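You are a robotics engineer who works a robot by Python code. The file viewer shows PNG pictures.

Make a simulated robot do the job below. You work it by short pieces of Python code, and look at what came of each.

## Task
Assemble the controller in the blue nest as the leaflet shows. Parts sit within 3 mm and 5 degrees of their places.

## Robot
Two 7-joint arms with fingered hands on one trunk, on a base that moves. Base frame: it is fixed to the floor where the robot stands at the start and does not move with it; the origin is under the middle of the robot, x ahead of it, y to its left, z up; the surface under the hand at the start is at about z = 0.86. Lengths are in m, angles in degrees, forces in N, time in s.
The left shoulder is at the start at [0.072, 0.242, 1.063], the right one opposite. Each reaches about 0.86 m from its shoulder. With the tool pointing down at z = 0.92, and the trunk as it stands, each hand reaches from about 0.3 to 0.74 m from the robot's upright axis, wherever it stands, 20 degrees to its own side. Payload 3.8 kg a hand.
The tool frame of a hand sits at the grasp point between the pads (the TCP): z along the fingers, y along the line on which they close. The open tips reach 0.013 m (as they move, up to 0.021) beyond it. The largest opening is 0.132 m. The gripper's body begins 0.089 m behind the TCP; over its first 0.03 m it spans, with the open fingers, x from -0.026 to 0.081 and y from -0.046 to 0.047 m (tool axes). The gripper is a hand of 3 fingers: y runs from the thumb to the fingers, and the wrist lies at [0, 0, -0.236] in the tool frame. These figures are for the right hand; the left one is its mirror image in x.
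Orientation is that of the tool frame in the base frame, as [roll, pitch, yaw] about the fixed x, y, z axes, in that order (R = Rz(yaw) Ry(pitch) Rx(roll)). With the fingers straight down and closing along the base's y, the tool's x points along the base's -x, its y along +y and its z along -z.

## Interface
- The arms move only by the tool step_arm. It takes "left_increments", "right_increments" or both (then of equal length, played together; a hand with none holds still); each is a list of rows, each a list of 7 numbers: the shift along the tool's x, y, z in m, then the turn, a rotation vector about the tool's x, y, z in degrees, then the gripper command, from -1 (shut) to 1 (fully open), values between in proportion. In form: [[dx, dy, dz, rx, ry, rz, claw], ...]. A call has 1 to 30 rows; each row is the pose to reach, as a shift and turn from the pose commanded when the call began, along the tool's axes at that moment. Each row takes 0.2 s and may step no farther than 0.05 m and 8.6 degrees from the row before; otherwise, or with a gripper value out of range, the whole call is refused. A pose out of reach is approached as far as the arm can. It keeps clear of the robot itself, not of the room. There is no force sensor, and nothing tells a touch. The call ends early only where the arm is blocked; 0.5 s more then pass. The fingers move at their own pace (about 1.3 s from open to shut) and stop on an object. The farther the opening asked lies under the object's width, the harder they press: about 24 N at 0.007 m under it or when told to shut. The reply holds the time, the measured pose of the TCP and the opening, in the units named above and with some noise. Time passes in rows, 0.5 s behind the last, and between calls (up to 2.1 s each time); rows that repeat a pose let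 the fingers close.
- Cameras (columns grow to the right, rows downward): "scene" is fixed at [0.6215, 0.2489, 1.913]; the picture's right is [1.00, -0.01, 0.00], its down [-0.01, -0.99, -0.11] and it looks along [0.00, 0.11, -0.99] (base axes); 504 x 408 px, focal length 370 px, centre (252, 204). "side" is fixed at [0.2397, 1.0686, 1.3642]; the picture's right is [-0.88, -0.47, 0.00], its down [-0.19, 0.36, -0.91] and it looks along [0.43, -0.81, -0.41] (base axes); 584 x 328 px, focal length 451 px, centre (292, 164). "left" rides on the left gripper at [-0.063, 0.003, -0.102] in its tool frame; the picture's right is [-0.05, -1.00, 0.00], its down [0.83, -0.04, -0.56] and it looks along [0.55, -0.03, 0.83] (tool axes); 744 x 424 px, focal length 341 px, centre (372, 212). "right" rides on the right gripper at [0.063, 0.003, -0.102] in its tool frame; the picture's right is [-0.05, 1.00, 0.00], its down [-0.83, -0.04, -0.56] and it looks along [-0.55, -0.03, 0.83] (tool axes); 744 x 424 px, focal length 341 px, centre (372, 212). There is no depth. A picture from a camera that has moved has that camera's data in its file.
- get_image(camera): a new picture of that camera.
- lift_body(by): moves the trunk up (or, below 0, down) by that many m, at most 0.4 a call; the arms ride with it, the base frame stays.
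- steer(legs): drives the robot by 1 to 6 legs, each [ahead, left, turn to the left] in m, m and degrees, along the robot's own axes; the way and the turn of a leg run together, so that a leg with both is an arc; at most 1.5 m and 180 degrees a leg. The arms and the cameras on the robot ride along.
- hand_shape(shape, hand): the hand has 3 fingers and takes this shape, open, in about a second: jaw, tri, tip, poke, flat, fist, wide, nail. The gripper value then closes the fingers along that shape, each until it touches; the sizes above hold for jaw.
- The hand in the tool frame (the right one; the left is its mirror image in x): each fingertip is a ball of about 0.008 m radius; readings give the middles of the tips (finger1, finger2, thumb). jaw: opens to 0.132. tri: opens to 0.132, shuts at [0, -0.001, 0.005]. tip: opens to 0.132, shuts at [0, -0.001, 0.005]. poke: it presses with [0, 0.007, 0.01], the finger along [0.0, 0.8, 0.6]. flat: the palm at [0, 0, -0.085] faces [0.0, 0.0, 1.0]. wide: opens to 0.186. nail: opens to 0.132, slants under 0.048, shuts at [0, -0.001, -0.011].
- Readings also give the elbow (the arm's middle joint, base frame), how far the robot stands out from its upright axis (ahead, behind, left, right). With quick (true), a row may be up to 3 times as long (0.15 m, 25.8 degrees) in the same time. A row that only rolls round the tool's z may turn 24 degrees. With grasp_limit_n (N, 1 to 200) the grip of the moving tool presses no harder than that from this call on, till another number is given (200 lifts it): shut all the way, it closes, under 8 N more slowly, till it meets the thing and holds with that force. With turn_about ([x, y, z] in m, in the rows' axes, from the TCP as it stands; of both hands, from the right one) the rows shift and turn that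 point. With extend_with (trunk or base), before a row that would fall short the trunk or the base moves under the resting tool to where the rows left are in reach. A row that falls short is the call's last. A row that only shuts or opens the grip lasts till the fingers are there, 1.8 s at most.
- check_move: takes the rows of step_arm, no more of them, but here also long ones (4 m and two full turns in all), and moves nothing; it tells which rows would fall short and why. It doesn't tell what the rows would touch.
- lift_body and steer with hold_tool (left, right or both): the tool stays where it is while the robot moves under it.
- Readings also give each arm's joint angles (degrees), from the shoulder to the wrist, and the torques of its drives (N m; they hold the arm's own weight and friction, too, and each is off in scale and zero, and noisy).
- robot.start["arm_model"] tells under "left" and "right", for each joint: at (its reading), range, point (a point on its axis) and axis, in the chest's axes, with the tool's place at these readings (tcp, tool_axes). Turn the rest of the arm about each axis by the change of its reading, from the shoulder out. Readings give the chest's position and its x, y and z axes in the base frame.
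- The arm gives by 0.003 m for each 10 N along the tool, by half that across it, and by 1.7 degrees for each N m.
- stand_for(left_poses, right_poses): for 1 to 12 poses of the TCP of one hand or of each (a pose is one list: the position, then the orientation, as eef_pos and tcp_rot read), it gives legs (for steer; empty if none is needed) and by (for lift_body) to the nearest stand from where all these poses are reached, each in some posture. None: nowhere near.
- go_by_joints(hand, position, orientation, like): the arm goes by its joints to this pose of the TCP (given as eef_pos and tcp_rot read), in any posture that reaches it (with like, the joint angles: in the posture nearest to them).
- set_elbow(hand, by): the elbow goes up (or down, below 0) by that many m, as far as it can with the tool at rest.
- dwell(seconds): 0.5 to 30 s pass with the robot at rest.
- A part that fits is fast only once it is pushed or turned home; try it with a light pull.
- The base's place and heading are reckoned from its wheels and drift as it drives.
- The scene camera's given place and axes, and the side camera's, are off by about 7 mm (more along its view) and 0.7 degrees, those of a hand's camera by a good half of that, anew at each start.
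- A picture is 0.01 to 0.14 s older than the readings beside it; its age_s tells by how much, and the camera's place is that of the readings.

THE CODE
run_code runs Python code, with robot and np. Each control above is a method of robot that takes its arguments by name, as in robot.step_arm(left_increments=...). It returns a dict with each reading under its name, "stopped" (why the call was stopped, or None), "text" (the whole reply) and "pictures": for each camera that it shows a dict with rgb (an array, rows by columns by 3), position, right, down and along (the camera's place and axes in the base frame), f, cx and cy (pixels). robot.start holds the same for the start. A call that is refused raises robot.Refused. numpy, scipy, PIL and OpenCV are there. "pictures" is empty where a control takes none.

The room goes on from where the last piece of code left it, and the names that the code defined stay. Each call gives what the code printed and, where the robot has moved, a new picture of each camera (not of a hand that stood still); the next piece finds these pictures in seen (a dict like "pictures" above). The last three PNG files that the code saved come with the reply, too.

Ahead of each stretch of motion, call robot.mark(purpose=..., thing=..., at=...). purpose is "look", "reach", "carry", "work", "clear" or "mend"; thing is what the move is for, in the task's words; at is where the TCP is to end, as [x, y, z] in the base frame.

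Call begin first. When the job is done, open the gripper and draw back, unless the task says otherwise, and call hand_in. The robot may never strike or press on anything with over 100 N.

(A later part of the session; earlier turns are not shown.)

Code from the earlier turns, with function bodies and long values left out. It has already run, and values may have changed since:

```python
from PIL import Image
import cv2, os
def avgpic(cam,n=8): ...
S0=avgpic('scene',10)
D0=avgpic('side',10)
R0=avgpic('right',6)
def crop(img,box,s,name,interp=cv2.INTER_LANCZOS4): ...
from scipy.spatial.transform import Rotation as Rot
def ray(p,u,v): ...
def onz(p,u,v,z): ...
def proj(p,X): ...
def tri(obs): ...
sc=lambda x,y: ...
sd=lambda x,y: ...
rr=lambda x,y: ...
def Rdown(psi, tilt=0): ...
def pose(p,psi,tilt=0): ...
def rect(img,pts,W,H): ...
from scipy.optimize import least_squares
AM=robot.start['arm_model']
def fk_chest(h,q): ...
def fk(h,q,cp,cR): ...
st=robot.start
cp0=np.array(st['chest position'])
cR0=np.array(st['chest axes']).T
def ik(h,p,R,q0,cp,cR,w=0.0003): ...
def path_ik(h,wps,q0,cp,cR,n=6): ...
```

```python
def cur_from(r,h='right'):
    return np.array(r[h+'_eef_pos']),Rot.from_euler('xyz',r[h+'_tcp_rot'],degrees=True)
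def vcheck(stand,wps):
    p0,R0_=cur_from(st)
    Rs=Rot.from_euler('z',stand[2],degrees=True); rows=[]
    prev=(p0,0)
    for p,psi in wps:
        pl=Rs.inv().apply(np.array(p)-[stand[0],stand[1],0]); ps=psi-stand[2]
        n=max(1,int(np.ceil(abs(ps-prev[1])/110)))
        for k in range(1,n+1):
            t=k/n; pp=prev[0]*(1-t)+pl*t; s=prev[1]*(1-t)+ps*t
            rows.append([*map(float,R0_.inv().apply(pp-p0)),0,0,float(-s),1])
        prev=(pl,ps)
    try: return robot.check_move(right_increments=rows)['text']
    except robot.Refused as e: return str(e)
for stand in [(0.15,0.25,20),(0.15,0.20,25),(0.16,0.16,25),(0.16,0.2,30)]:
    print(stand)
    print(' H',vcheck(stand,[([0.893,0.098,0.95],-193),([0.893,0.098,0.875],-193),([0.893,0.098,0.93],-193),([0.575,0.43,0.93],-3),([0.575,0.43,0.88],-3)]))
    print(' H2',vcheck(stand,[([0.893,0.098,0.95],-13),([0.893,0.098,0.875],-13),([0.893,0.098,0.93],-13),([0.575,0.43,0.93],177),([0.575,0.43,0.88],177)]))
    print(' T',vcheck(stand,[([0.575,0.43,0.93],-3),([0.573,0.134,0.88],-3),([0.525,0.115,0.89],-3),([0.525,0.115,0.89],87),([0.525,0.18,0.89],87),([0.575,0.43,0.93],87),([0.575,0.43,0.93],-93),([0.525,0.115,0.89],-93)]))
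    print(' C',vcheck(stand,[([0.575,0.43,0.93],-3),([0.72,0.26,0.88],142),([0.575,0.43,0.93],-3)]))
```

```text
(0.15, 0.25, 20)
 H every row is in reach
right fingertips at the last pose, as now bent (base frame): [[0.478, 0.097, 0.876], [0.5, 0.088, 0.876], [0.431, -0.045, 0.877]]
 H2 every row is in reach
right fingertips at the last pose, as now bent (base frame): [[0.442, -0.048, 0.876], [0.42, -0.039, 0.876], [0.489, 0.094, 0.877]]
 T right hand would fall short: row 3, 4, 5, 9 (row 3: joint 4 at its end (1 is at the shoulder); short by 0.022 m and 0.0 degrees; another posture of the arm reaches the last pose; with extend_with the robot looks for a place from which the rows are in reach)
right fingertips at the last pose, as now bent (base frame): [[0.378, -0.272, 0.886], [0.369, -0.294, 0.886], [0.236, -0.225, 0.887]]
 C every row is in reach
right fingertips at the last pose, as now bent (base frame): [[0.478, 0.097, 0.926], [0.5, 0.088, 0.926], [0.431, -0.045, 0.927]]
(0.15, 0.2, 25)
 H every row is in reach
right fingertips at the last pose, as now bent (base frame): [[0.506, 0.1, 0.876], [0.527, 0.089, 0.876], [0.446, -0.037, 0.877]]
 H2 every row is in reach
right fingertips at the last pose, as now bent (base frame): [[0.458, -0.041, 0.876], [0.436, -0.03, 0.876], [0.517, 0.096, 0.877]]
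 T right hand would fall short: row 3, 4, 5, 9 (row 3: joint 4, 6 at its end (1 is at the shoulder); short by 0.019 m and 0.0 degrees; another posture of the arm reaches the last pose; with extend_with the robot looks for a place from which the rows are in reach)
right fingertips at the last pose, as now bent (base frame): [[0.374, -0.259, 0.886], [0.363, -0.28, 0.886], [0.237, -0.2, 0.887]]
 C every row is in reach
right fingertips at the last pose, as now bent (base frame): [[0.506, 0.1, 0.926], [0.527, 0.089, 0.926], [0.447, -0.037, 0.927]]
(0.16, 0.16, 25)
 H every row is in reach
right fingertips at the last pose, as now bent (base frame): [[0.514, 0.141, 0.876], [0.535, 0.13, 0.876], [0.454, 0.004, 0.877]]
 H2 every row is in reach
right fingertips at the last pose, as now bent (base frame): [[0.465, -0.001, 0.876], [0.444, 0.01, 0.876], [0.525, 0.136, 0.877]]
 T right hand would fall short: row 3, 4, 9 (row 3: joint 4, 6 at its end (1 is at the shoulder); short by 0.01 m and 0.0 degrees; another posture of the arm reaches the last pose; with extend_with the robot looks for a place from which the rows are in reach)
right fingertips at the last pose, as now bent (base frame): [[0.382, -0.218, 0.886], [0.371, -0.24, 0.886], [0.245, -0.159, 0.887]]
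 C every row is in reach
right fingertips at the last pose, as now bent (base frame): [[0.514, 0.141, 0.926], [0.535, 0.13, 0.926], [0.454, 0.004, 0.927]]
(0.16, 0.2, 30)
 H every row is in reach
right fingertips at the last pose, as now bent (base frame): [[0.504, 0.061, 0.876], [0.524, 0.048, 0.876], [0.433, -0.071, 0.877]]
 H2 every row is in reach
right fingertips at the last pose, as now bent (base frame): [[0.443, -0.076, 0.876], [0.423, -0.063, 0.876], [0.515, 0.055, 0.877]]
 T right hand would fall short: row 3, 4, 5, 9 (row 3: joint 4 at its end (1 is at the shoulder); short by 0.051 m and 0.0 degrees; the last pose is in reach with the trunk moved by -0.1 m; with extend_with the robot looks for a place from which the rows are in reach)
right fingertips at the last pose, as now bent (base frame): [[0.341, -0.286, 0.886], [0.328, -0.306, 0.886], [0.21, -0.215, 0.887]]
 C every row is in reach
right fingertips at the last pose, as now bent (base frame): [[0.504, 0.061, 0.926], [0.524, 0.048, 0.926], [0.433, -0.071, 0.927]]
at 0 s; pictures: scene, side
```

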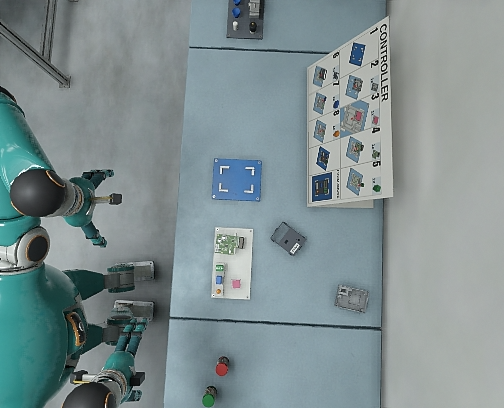

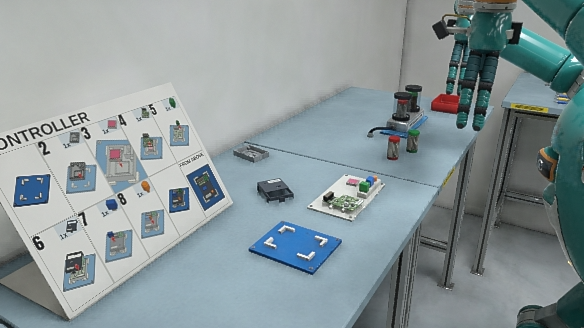

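```python
def short(t): return 'ok' if t.startswith('every') else t.split('\n')[0][29:130]
for stand in [(0.15,0.25,10),(0.15,0.25,15),(0.15,0.2,15),(0.15,0.2,10),(0.15,0.14,15),(0.15,0.14,20),(0.13,0.2,15),(0.13,0.2,20),(0.13,0.14,20)]:
    print(stand)
    print(' H',short(vcheck(stand,[([0.893,0.098,0.97],-193),([0.893,0.098,0.875],-193),([0.893,0.098,0.93],-193),([0.575,0.43,0.93],-3),([0.575,0.43,0.88],-3)])))
    print(' H2',short(vcheck(stand,[([0.893,0.098,0.97],-13),([0.893,0.098,0.875],-13),([0.893,0.098,0.93],-13),([0.575,0.43,0.93],177),([0.575,0.43,0.88],177)])))
    print(' T',short(vcheck(stand,[([0.575,0.43,0.93],-3),([0.573,0.134,0.88],-3),([0.525,0.115,0.89],-3),([0.525,0.115,0.94],87),([0.525,0.18,0.89],87),([0.575,0.43,0.93],87),([0.575,0.43,0.93],-93),([0.525,0.115,0.89],-93)])))
    print(' C',short(vcheck(stand,[([0.575,0.43,0.93],-3),([0.72,0.26,0.88],142),([0.575,0.43,0.93],-3)])))
```

```text
(0.15, 0.25, 10)
 H row 2 (row 2: the arm is stretched; short by 0.01 m and 4.0 degrees; another posture of the arm reach
 H2 row 1 (row 1: the arm is stretched; short by 0.01 m and 1.0 degrees; another posture of the arm reach
 T ok
 C ok
(0.15, 0.25, 15)
 H ok
 H2 ok
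 T ok
 C ok
(0.15, 0.2, 15)
 H ok
 H2 ok
 T ok
 C ok
(0.15, 0.2, 10)
 H row 2, 3, 4 (row 2: the arm is stretched; short by 0.022 m and 9.0 degrees; another posture of the ar
 H2 row 1, 2, 3 (row 1: the arm is stretched; short by 0.022 m and 1.0 degrees; another posture of the ar
 T ok
 C ok
(0.15, 0.14, 15)
 H row 2 (row 2: the arm is stretched; short by 0.009 m and 4.0 degrees; another posture of the arm reac
 H2 row 1, 5, 6 (row 1: the arm is stretched; short by 0.012 m and 1.0 degrees; another posture of the ar
 T ok
 C ok
(0.15, 0.14, 20)
 H ok
 H2 ok
 T ok
 C ok
(0.13, 0.2, 15)
 H row 2, 3, 4 (row 2: the arm is stretched; short by 0.02 m and 8.0 degrees; another posture of the arm
 H2 row 1, 2, 3 (row 1: the arm is stretched; short by 0.02 m and 1.0 degrees; another posture of the arm
 T ok
 C ok
(0.13, 0.2, 20)
 H ok
 H2 ok
 T ok
 C ok
(0.13, 0.14, 20)
 H row 2 (row 2: the arm is stretched; short by 0.009 m and 4.0 degrees; another posture of the arm reac
 H2 row 1, 5, 6 (row 1: the arm is stretched; short by 0.009 m and 1.0 degrees; another posture of the ar
 T ok
 C ok
at 0 s; pictures: scene, side
```

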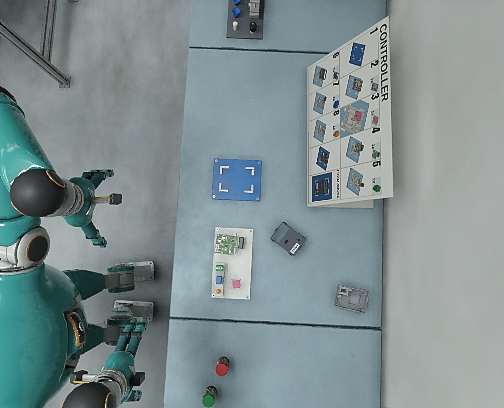

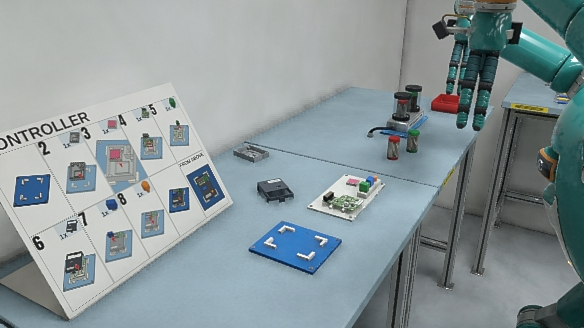

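```python
robot.mark(purpose="reach",thing="grey housing base",at=[0.506,0.319,1.114])
r=robot.steer(legs=[[0.177,0.188,17]])
print(r['text'])
LAST=r
```

```text
time_s: 2.6
left_eef_pos: [0.3535, 0.6013, 1.1491]
left_tcp_rot: [-179.9, 0.0, -163.2]
left_finger_gap: 0.132
left_shape: jaw
left_fingertips: [[-0.0121, 0.0743, 0.0048], [0.0123, 0.0746, 0.0048], [-0.0002, -0.0751, 0.0036]]
left_joint angles: [38.0, 122.6, 34.4, 110.4, -41.1, 113.8, -40.8]
left_joint torques: [3.92, 8.85, 3.96, -3.49, 0.06, -0.05, -0.03]
left_elbow: [0.1182, 0.7256, 1.2432]
right_eef_pos: [0.512, 0.3146, 1.1139]
right_tcp_rot: [-180.0, -0.1, -163.2]
right_finger_gap: 0.1322
right_shape: jaw
right_fingertips: [[0.0118, 0.074, 0.0046], [-0.0126, 0.0738, 0.0053], [-0.0007, -0.0758, 0.0045]]
right_joint angles: [133.4, 40.0, -50.7, 98.1, 116.6, -115.2, 8.4]
right_joint torques: [13.81, 3.06, 4.84, -1.94, 0.07, 0.08, 0.01]
right_elbow: [0.602, 0.063, 1.2078]
trunk travel left (down, up): [-0.375, 0.107]
robot x, y, heading: [0.154, 0.2081, 16.6]
stands out: [0.456, 0.28, 0.584, 0.33]
chest position: [0.1949, 0.2198, 1.0744]
chest axes: [[0.855, 0.2569, -0.4505], [-0.288, 0.9576, -0.0003], [0.4313, 0.13, 0.8928]]
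at 3 s; pictures: scene, right, left, side
```

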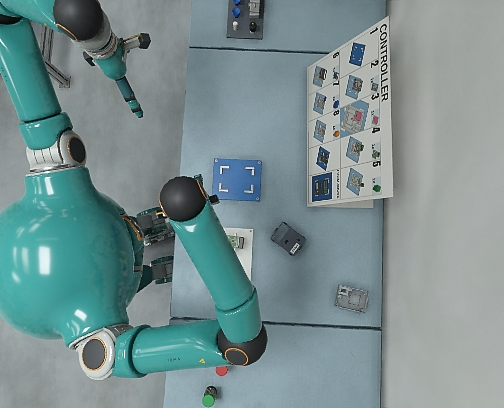

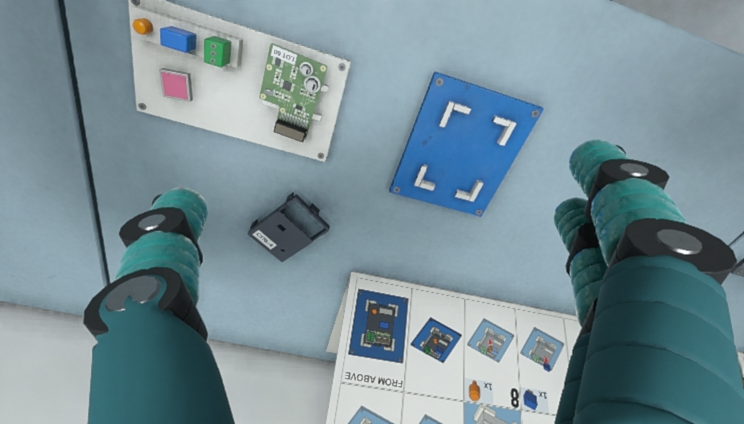

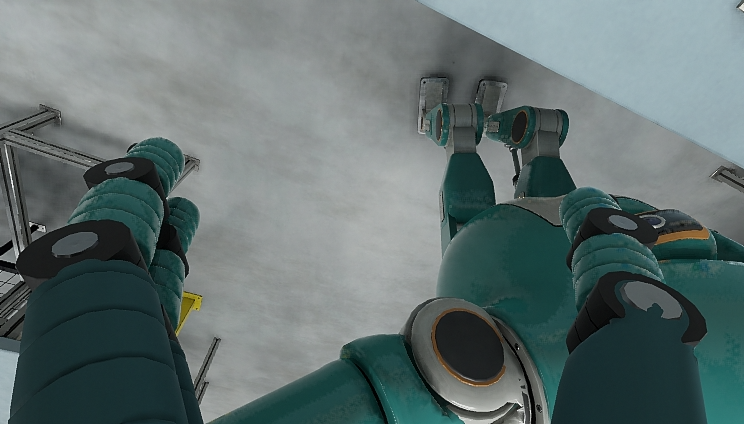

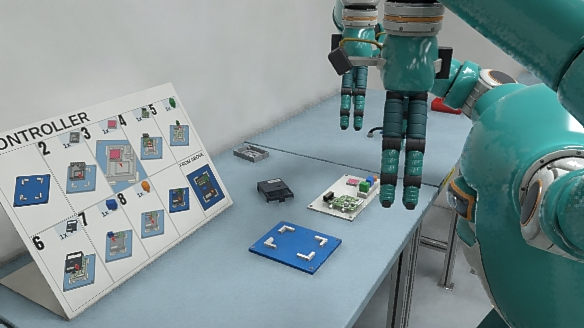

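```python
def snap(cam='right',n=6):
    ims=[];pos=[];Rs=[];tp=[];tr=[];rs=[]
    for i in range(n):
        r=robot.get_image(camera=cam)
        p=r['pictures'][cam]; ims.append(p['rgb'].astype(np.float32)); pos.append(p['position']); Rs.append(np.array([p['right'],p['down'],p['along']]).T); rs.append(r)
    q=dict(p); q['f32']=np.mean(ims,0); q['rgb']=np.clip(q['f32']+0.5,0,255).astype(np.uint8)
    q['position']=np.mean(pos,0); M=Rot.from_matrix(Rs).mean().as_matrix(); q['right'],q['down'],q['along']=M.T
    q['pos_sd']=np.std(pos,0); q['rs']=rs
    return q
R1=snap('right',8)
print(R1['position'],R1['pos_sd'],R1['rs'][0].keys()); print(R1['rs'][0]['text'])
c=crop(R1['rgb'],(325,265,585,424),5,None); Image.fromarray(np.rot90(c,2)).save('a.png')
crop(R1['rgb'],(120,0,360,170),6,'b.png')
crop(R1['rgb'],(235,60,555,275),4,'c.png')
```

```text
[0.4498 0.3005 1.2174] [0. 0. 0.] dict_keys(['stopped', 'text', 'taken', 'pictures'])
taken
at 3 s; pictures: a.png, b.png, c.png
```

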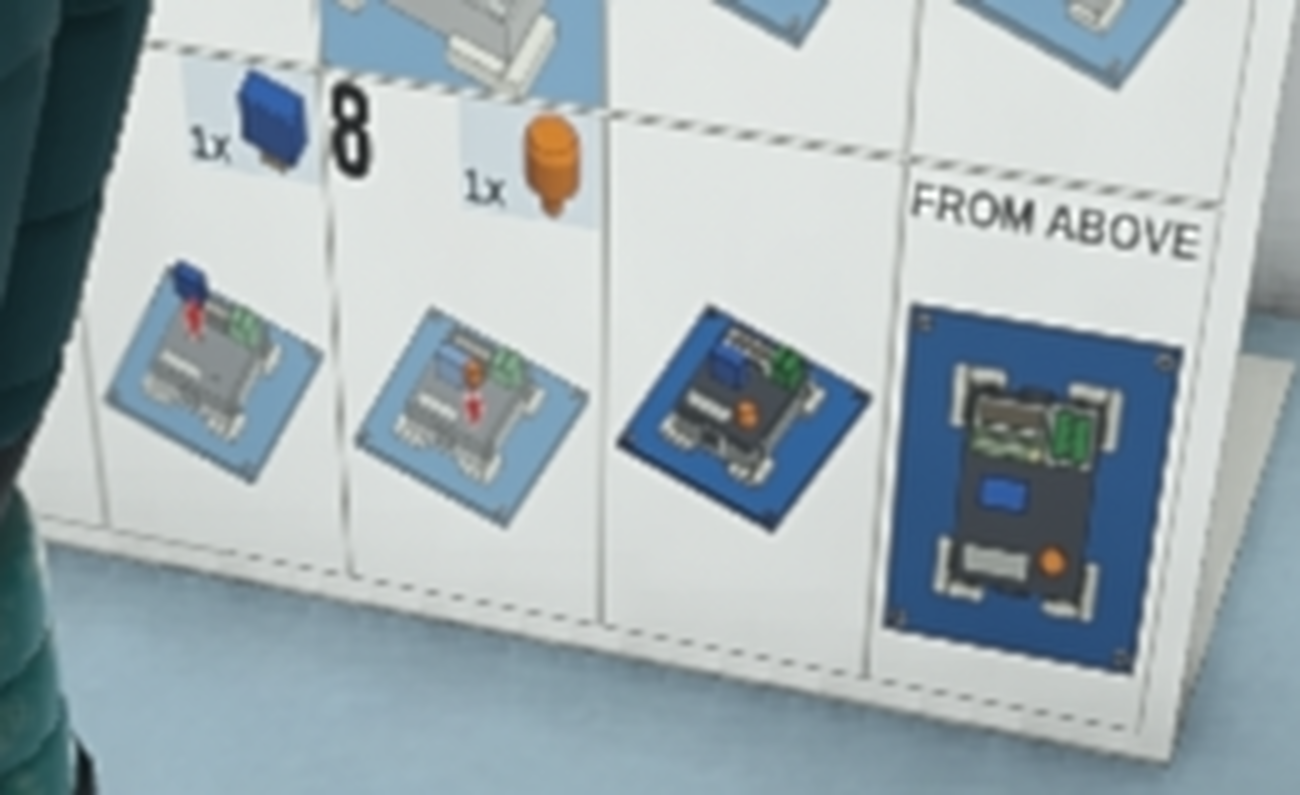

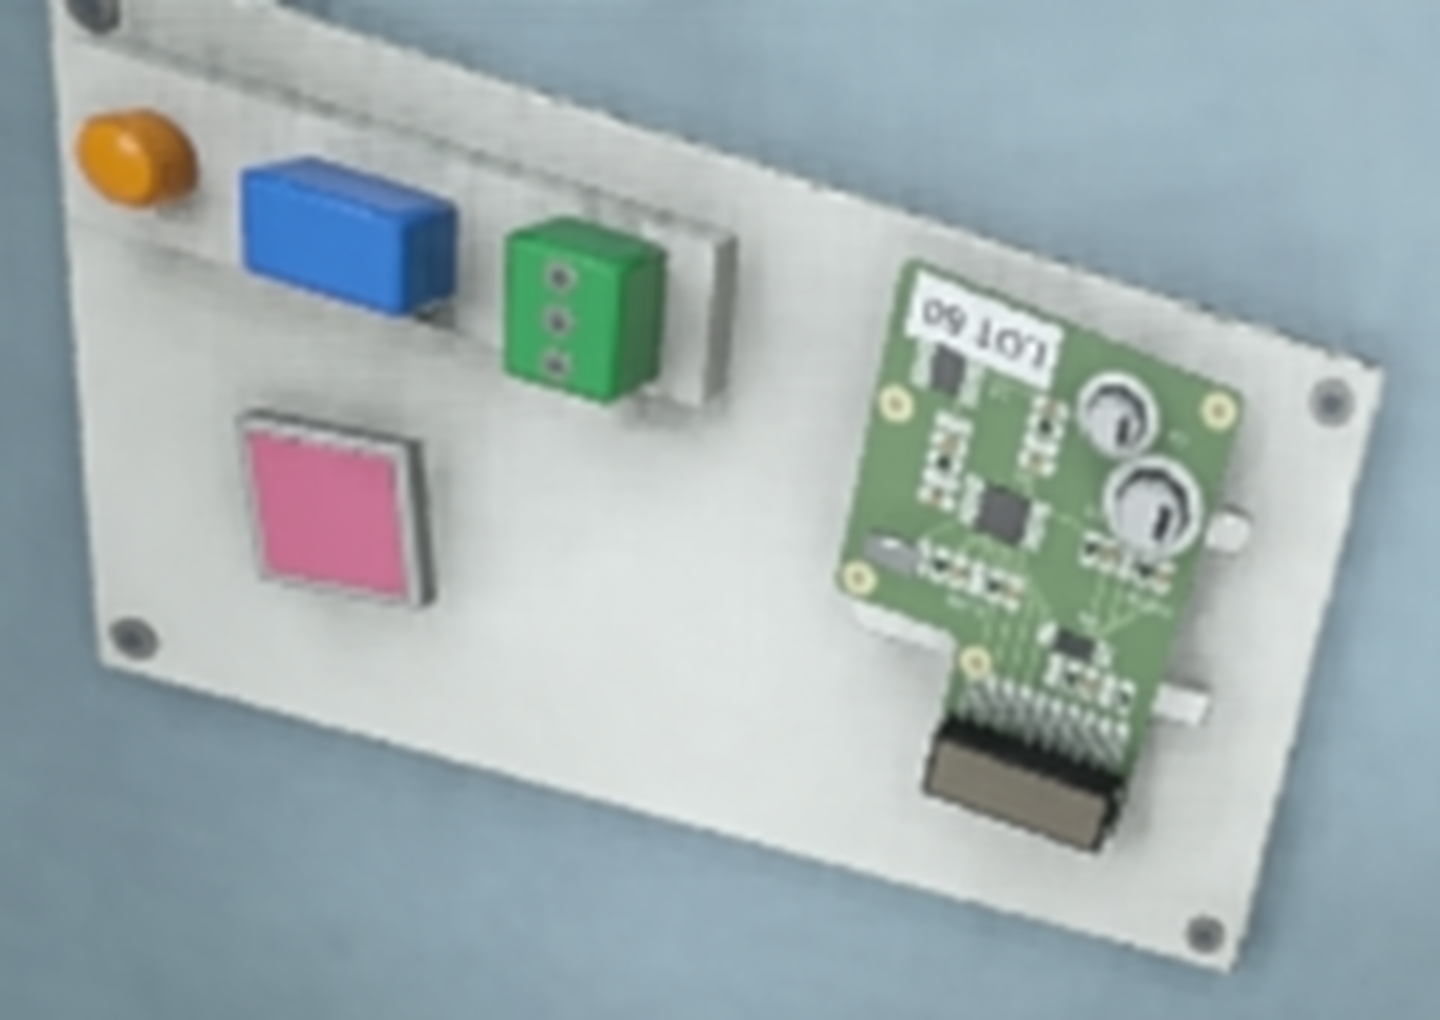

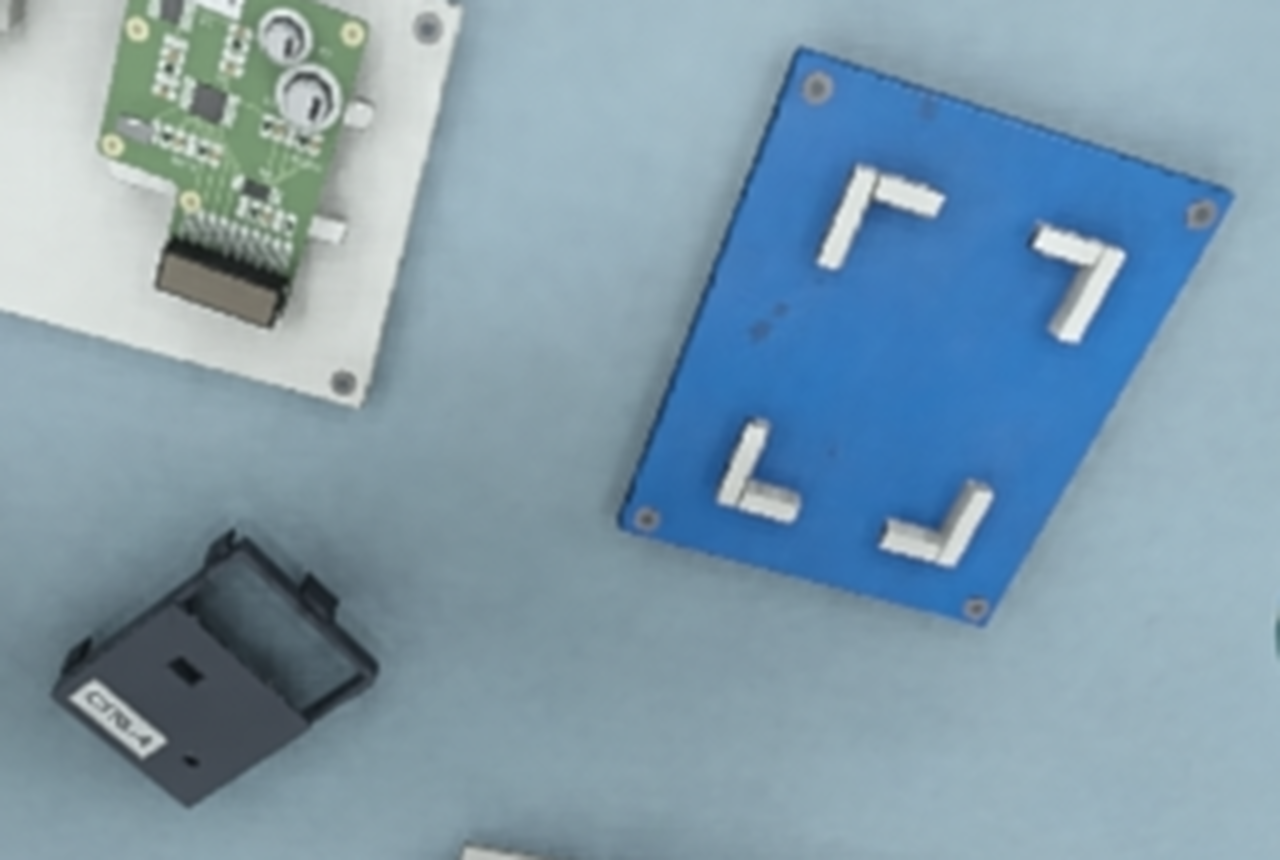

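```python
from scipy.interpolate import PchipInterpolator
def psi_of(R,near=0):
    x=R.as_matrix()[:,0]; a=np.degrees(np.arctan2(-x[1],-x[0]))
    return a+360*np.round((near-a)/360)
p_,R_=cur_from(LAST)
CMD=dict(p=np.array([0.5118,0.3146,1.1137]),psi=16.75,g=1.0)
LOG=[]
def gval(w): return float(np.clip(w/0.132*2-1,-1,1))
def plan(wps,v=0.04,w=8.0,acc=0.35,nmin=2):
    # wps: list of (pos,psi,grip); smooth path from CMD through them
    K=[np.r_[CMD['p'],CMD['psi'],CMD['g']]]
    for p,s,g in wps: K.append(np.r_[p,K[-1][3] if s is None else s,K[-1][4] if g is None else g])
    K=np.array(K)
    d=np.maximum(np.maximum(np.linalg.norm(np.diff(K[:,:3],axis=0),axis=1)/v,np.abs(np.diff(K[:,3]))/w),1e-3)
    u=np.r_[0,np.cumsum(d**0.75)]
    f=PchipInterpolator(u,K) if len(K)>2 else (lambda t:K[0]+np.outer(t/u[-1],K[1]-K[0]))
    D=f(np.linspace(0,u[-1],600))
    ds=np.maximum(np.maximum(np.linalg.norm(np.diff(D[:,:3],axis=0),axis=1)/v,np.abs(np.diff(D[:,3]))/w),1e-9)
    s=np.r_[0,np.cumsum(ds)];L=s[-1]
    n=max(nmin,int(np.ceil(L)))
    while True:
        k=np.arange(n); vel=np.minimum(1,np.minimum((k+1)*acc,(n-k)*acc))
        if vel.sum()>=L: break
        n+=1
    ss=np.cumsum(vel)/vel.sum()*L
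    return np.stack([np.interp(ss,s,D[:,i]) for i in range(5)],1)
def to_rows(T):
    R0_=Rdown(CMD['psi'])
    return [[*map(float,R0_.inv().apply(t[:3]-CMD['p'])),0.,0.,float(-(t[3]-CMD['psi'])),float(np.clip(t[4],-1,1))] for t in T]
def report(r):
    p,R=cur_from(r); z=R.as_matrix()[:,2]
    print('t',r['time_s'],'stopped',r['stopped'],'pos',p,'err mm',np.round((p-CMD['p'])*1000,1),'psi %.2f/%.2f'%(psi_of(R,CMD['psi']),CMD['psi']),'tilt',np.round(np.degrees(z[:2]),2),'gap',r['right_finger_gap'])
    print('   q',r['right_joint angles'],'tau',r['right_joint torques'],'tips',r['right_fingertips'])
def play(T,**kw):
    global LAST
    for i in range(0,len(T),30):
        t=T[i:i+30]
        r=robot.step_arm(right_increments=to_rows(t),**kw)
        CMD.update(p=t[-1,:3].copy(),psi=float(t[-1,3]),g=float(t[-1,4])); LAST=r
        LOG.append((dict(CMD),{k:v for k,v in r.items() if k!='pictures'}))
        report(r)
        if r['stopped']: print(r['text']); break
    return r
def chk(T):
    idx=np.unique(np.round(np.linspace(0,len(T)-1,min(len(T),30))).astype(int))
    return robot.check_move(right_increments=to_rows(T[idx]))['text']
def go(wps,v=0.04,w=8.0,acc=0.35,nmin=2,**kw):
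    T=plan(wps,v,w,acc,nmin); c=chk(T)
    if not c.startswith('every'): print('NOT MOVED',c); return None
    print(len(T),'rows'); return play(T,**kw)
tgt=[0.888,0.098,0.955]
robot.mark(purpose="reach",thing="grey housing base",at=tgt)
r=go([([0.72,0.20,1.03],0,0.6),(tgt,-13,gval(0.088))],v=0.045)
R2=snap('right',6)
Image.fromarray(cv2.resize(R2['rgb'],None,fx=2,fy=2,interpolation=cv2.INTER_CUBIC)).save('a.png')
```

```text
13 rows
t 5.6 stopped None pos [0.8879 0.0984 0.9555] err mm [-0.1  0.4  0.5] psi -12.60/-13.00 tilt [0.12 0.08] gap 0.0854
   q [120.6, 56.4, -78.9, 44.4, 97.5, -98.5, -45.3] tau [17.6, 3.77, 3.7, -0.18, -0.06, 0.19, 0.06] tips [[0.0124, 0.05, 0.0045], [-0.0117, 0.0504, 0.0043], [-0.0001, -0.0528, 0.0041]]
at 6 s; pictures: scene, right, side, a.png
```

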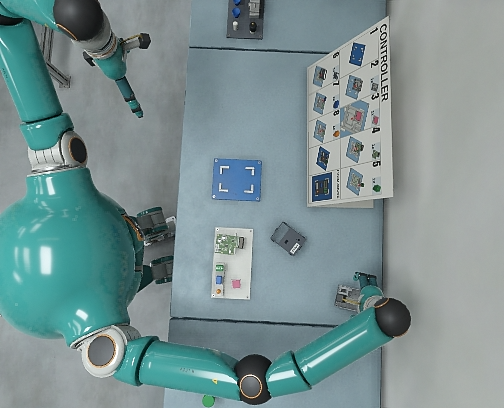

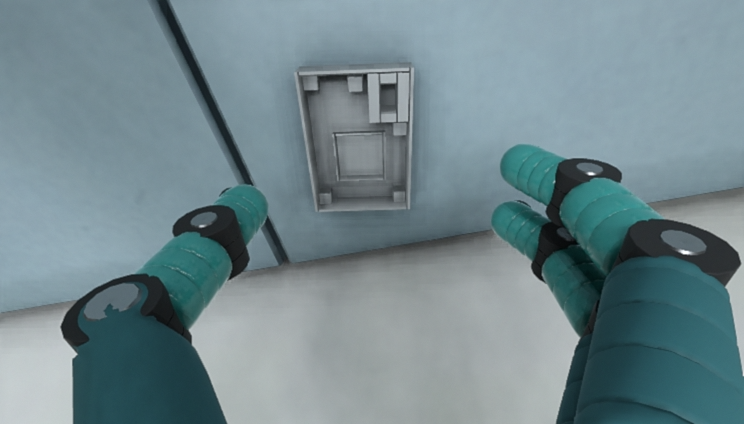

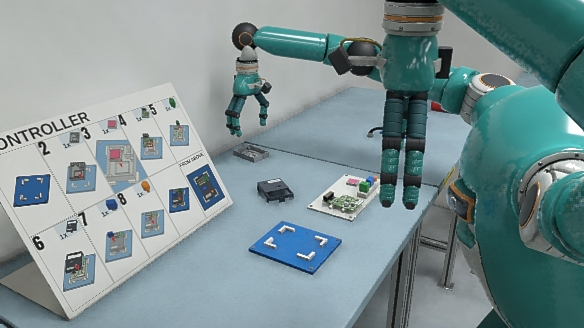

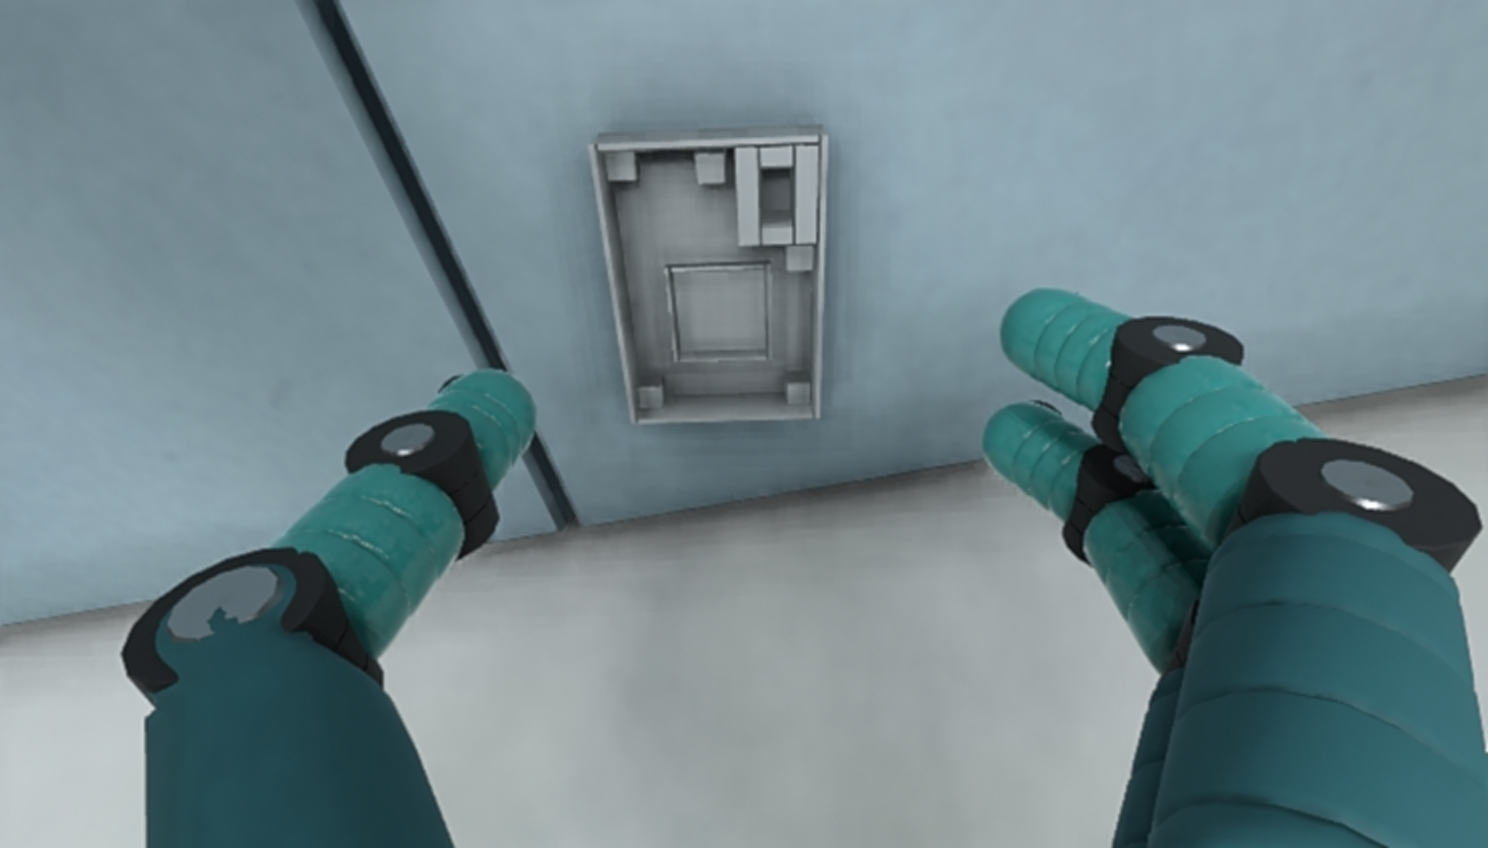

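```python
def view(p,box,s,name,pts=None,lines=None,gain=None,grid=10):
    x0,y0,x1,y1=box
    im=p['f32'] if 'f32' in p else p['rgb'].astype(np.float32)
    c=cv2.resize(im[y0:y1,x0:x1],None,fx=s,fy=s,interpolation=cv2.INTER_CUBIC)
    if gain is not None: c=255*np.clip((c-gain[0])/(gain[1]-gain[0]),0,1)**(gain[2] if len(gain)>2 else 1)
    c=np.ascontiguousarray(np.clip(c,0,255).astype(np.uint8))
    T=lambda uv:(int(round(((uv[0]-x0)*s-0.5)*16)),int(round(((uv[1]-y0)*s-0.5)*16)))
    if grid:
        for u in range((x0//grid+1)*grid,x1,grid):
            cv2.line(c,(int((u-x0)*s),0),(int((u-x0)*s),6),(255,255,0),1)
            if u%(2*grid)==0: cv2.putText(c,str(u),(int((u-x0)*s)-12,18),0,0.4,(255,255,0),1)
        for v in range((y0//grid+1)*grid,y1,grid):
            cv2.line(c,(0,int((v-y0)*s)),(6,int((v-y0)*s)),(255,255,0),1)
            if v%(2*grid)==0: cv2.putText(c,str(v),(8,int((v-y0)*s)+4),0,0.4,(255,255,0),1)
    for uv in (pts if pts is not None else []): cv2.circle(c,T(uv),3*16,(255,0,0),1,cv2.LINE_AA,4)
    for L in (lines or []):
        col=(255,0,0)
        if isinstance(L,tuple): L,col=L
        for a,b in zip(L[:-1],L[1:]): cv2.line(c,T(a),T(b),col,1,cv2.LINE_AA,4)
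    if name: Image.fromarray(c).save(name)
    return c
view(R2,(285,55,425,220),7,'a.png',gain=(60,210))
def camtool(p,r):
    P,R=cur_from(r); M=R.as_matrix()
    return M.T@(p['position']-P), M.T@np.array([p['right'],p['down'],p['along']]).T
for p,r in [(R0,st),(R2,LAST)]: print(camtool(p,r))
tips=np.array(LAST['right_fingertips'])
P_,Rr=cur_from(LAST)
L=[]
for t in tips:
    X=P_+Rr.apply(t); d=X-R2['position']; n=d/np.linalg.norm(d); a=np.cross(n,[0,0,1]);a/=np.linalg.norm(a);b=np.cross(n,a)
    L.append(proj(R2,np.array([X+0.008*(a*np.cos(k)+b*np.sin(k)) for k in np.linspace(0,2*np.pi,40)])))
view(R2,(200,130,580,270),4,'b.png',lines=L)
view(D0,(222,132,282,172),16,'c.png')
```

```text
(array([ 0.0633,  0.0036, -0.1025]), array([[-0.0511, -0.832 , -0.5524],
       [ 0.9987, -0.042 , -0.0292],
       [ 0.0011, -0.5532,  0.833 ]]))
(array([ 0.0641,  0.0031, -0.102 ]), array([[-0.0539, -0.8302, -0.5548],
       [ 0.9985, -0.0432, -0.0323],
       [ 0.0028, -0.5557,  0.8314]]))
at 6 s; pictures: a.png, b.png, c.png
```

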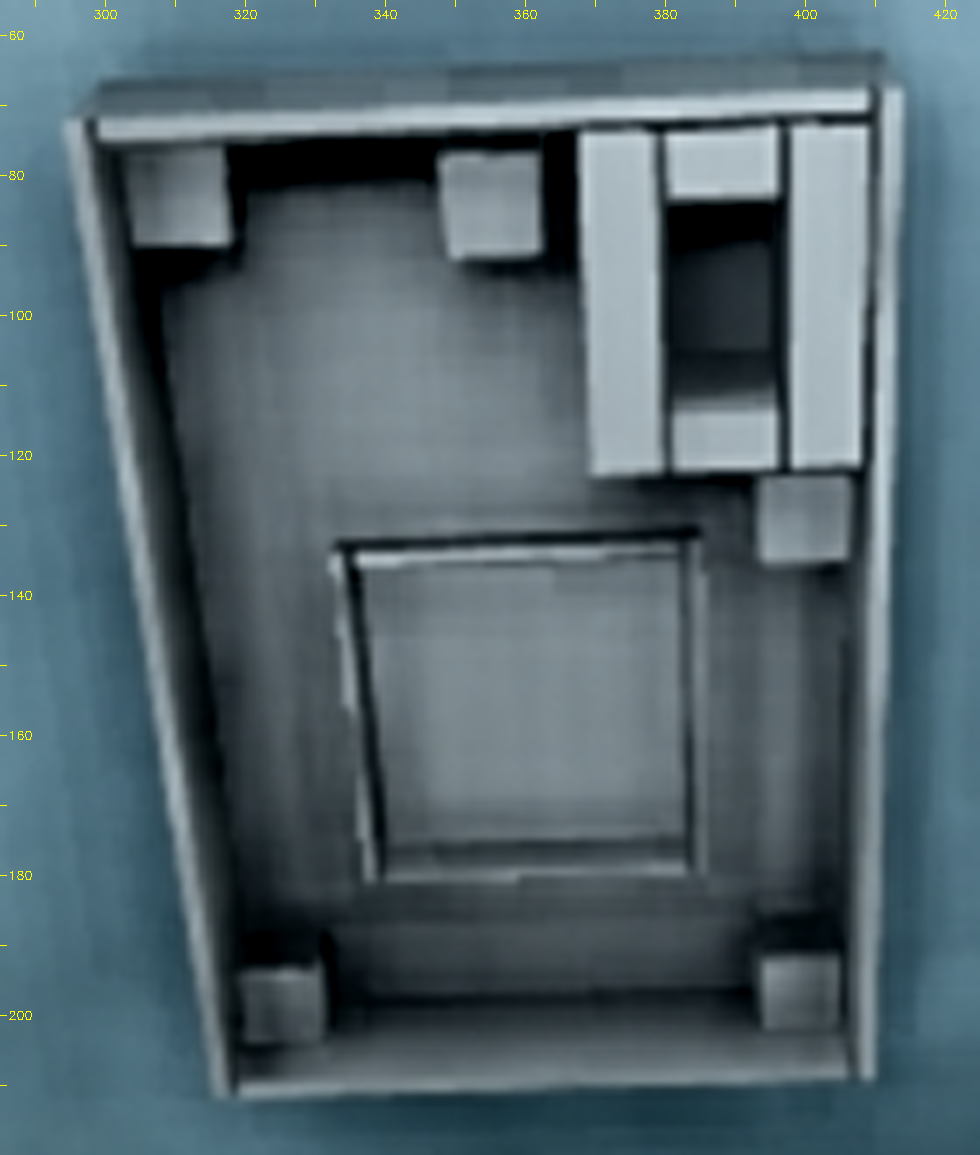

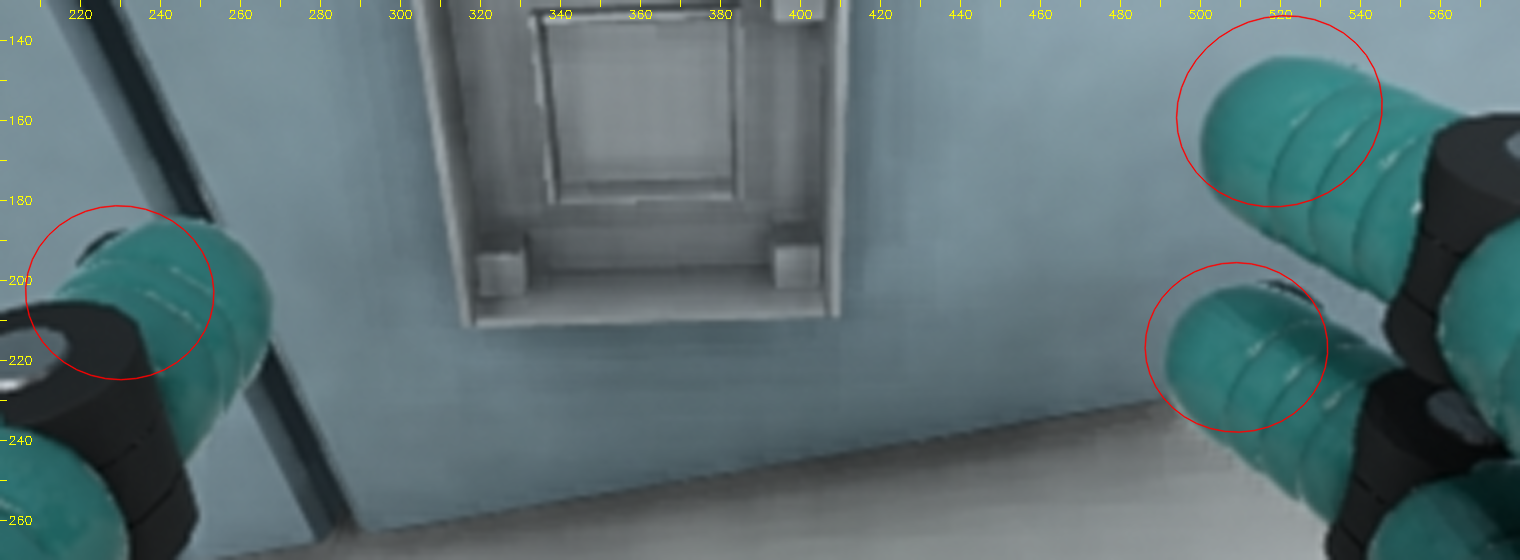

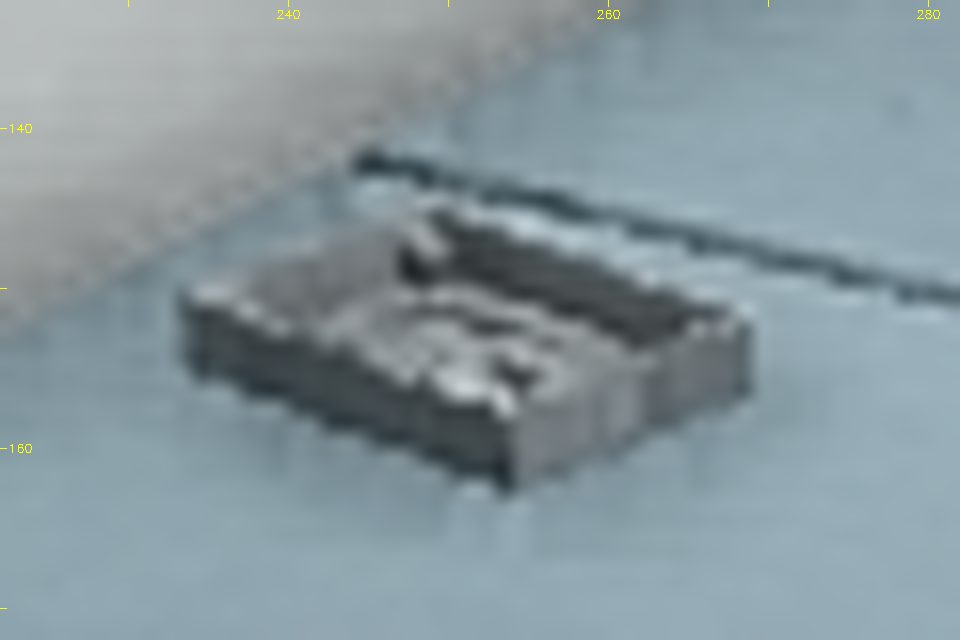

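```python
def tiles(p,pts,name,h=8,s=14,gain=None,cols=6):
    ims=[]
    for k,uv in pts.items():
        x0,y0=int(round(uv[0]))-h,int(round(uv[1]))-h
        x0=max(0,min(x0,p['rgb'].shape[1]-2*h));y0=max(0,min(y0,p['rgb'].shape[0]-2*h))
        c=view(p,(x0,y0,x0+2*h,y0+2*h),s,None,pts=[uv],gain=gain,grid=0)
        cv2.putText(c,'%s %.1f %.1f'%(k,uv[0],uv[1]),(2,12),0,0.42,(255,255,0),1); ims.append(c)
    while len(ims)%cols: ims.append(ims[0]*0)
    im=np.vstack([np.hstack(ims[i:i+cols]) for i in range(0,len(ims),cols)])
    if name: Image.fromarray(im).save(name)
    return im
def blob(p,uv,r=5,ch=None):
    im=p['f32']; u,v=uv
    for it in range(3):
        x0,y0=int(round(u))-r-2,int(round(v))-r-2
        x0=max(x0,0);y0=max(y0,0)
        w=im[y0:y0+2*r+4,x0:x0+2*r+4]
        yy,xx=np.mgrid[y0:y0+w.shape[0],x0:x0+w.shape[1]]+0.5
        d=np.hypot(xx-u,yy-v)
        g=w.mean(2) if ch is None else w[...,0]-w[...,2]
        bg=np.median(g[(d>r-0.7)&(d<r+0.7)])
        a=(bg-g) if ch is None else (g-bg)
        a=np.clip(a/np.percentile(a[d<r],90),0,1); a=np.clip(a*1.6-0.3,0,1)*(d<r)
        u,v=(a*xx).sum()/a.sum(),(a*yy).sum()/a.sum()
    return (u,v)
OBS={}
OBS['R1']={'n4':blob(R1,(439.3,82),5,1),'n1':blob(R1,(535.3,113.5),5,1),'n2':blob(R1,(479,212),4,1),'n3':blob(R1,(396.8,189.7),4,1),
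  't1':blob(R1,(342,67),5),'t2':blob(R1,(320.8,155.7),4),'t3':blob(R1,(142.3,106.4),4),
  'knobhole':(282.8,250.3),'relayhole':(281.5,227.7),'h1':None}
OBS['R1'].pop('h1')
OBS['R0']={'t3':blob(R0,(452.5,249.8),3),'t4':blob(R0,(463.8,186.5),3),'n4':blob(R0,(712.3,176.8),5,1),'knobhole':(552.5,325.5),'relayhole':(555,309.5),
   'hB':(460.8,368.2),'hA':(425.8,365.2),'hD':(414.8,391.3),'hC':(447,394.8)}
OBS['R2']={'hA':(294.2,71.8),'hB':(414.2,67.2),'hC':(409.9,209.3),'hD':(315.5,211.8)}
OBS['S0']={k:(195+x/6,145+y/6) for k,(x,y) in dict(n1=(127,93),n2=(386,104),n3=(375,320),n4=(114,309),t1=(134,507),t2=(334,516),t3=(314,913),t4=(110,903),relayhole=(546,580),knobhole=(622,569),hB=(862,838),hC=(1044,876),hD=(1020,1006),hA=(837,962)).items()}
OBS['D0']={k:(220+x/7,130+y/7) for k,(x,y) in dict(n1=(637,966),n2=(230,820),n3=(440,643),n4=(822,765),t1=(912,609),t2=(637,531),t3=(884,317),t4=(1134,377),relayhole=(410,394),knobhole=(317,374)).items()}
OBS['D0'].update(hB=(254,157.8),hC=(233,150.3),hD=(249,144.3),hA=(269,151.7))
a=tiles(R1,OBS['R1'],None);b=tiles(R0,OBS['R0'],None);c=tiles(R2,OBS['R2'],None)
Image.fromarray(np.vstack([a,b,c])).save('a.png')
a=tiles(S0,OBS['S0'],None);b=tiles(D0,OBS['D0'],None)
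Image.fromarray(np.vstack([a,b])).save('b.png')
```

```text
at 6 s; pictures: a.png, b.png
```

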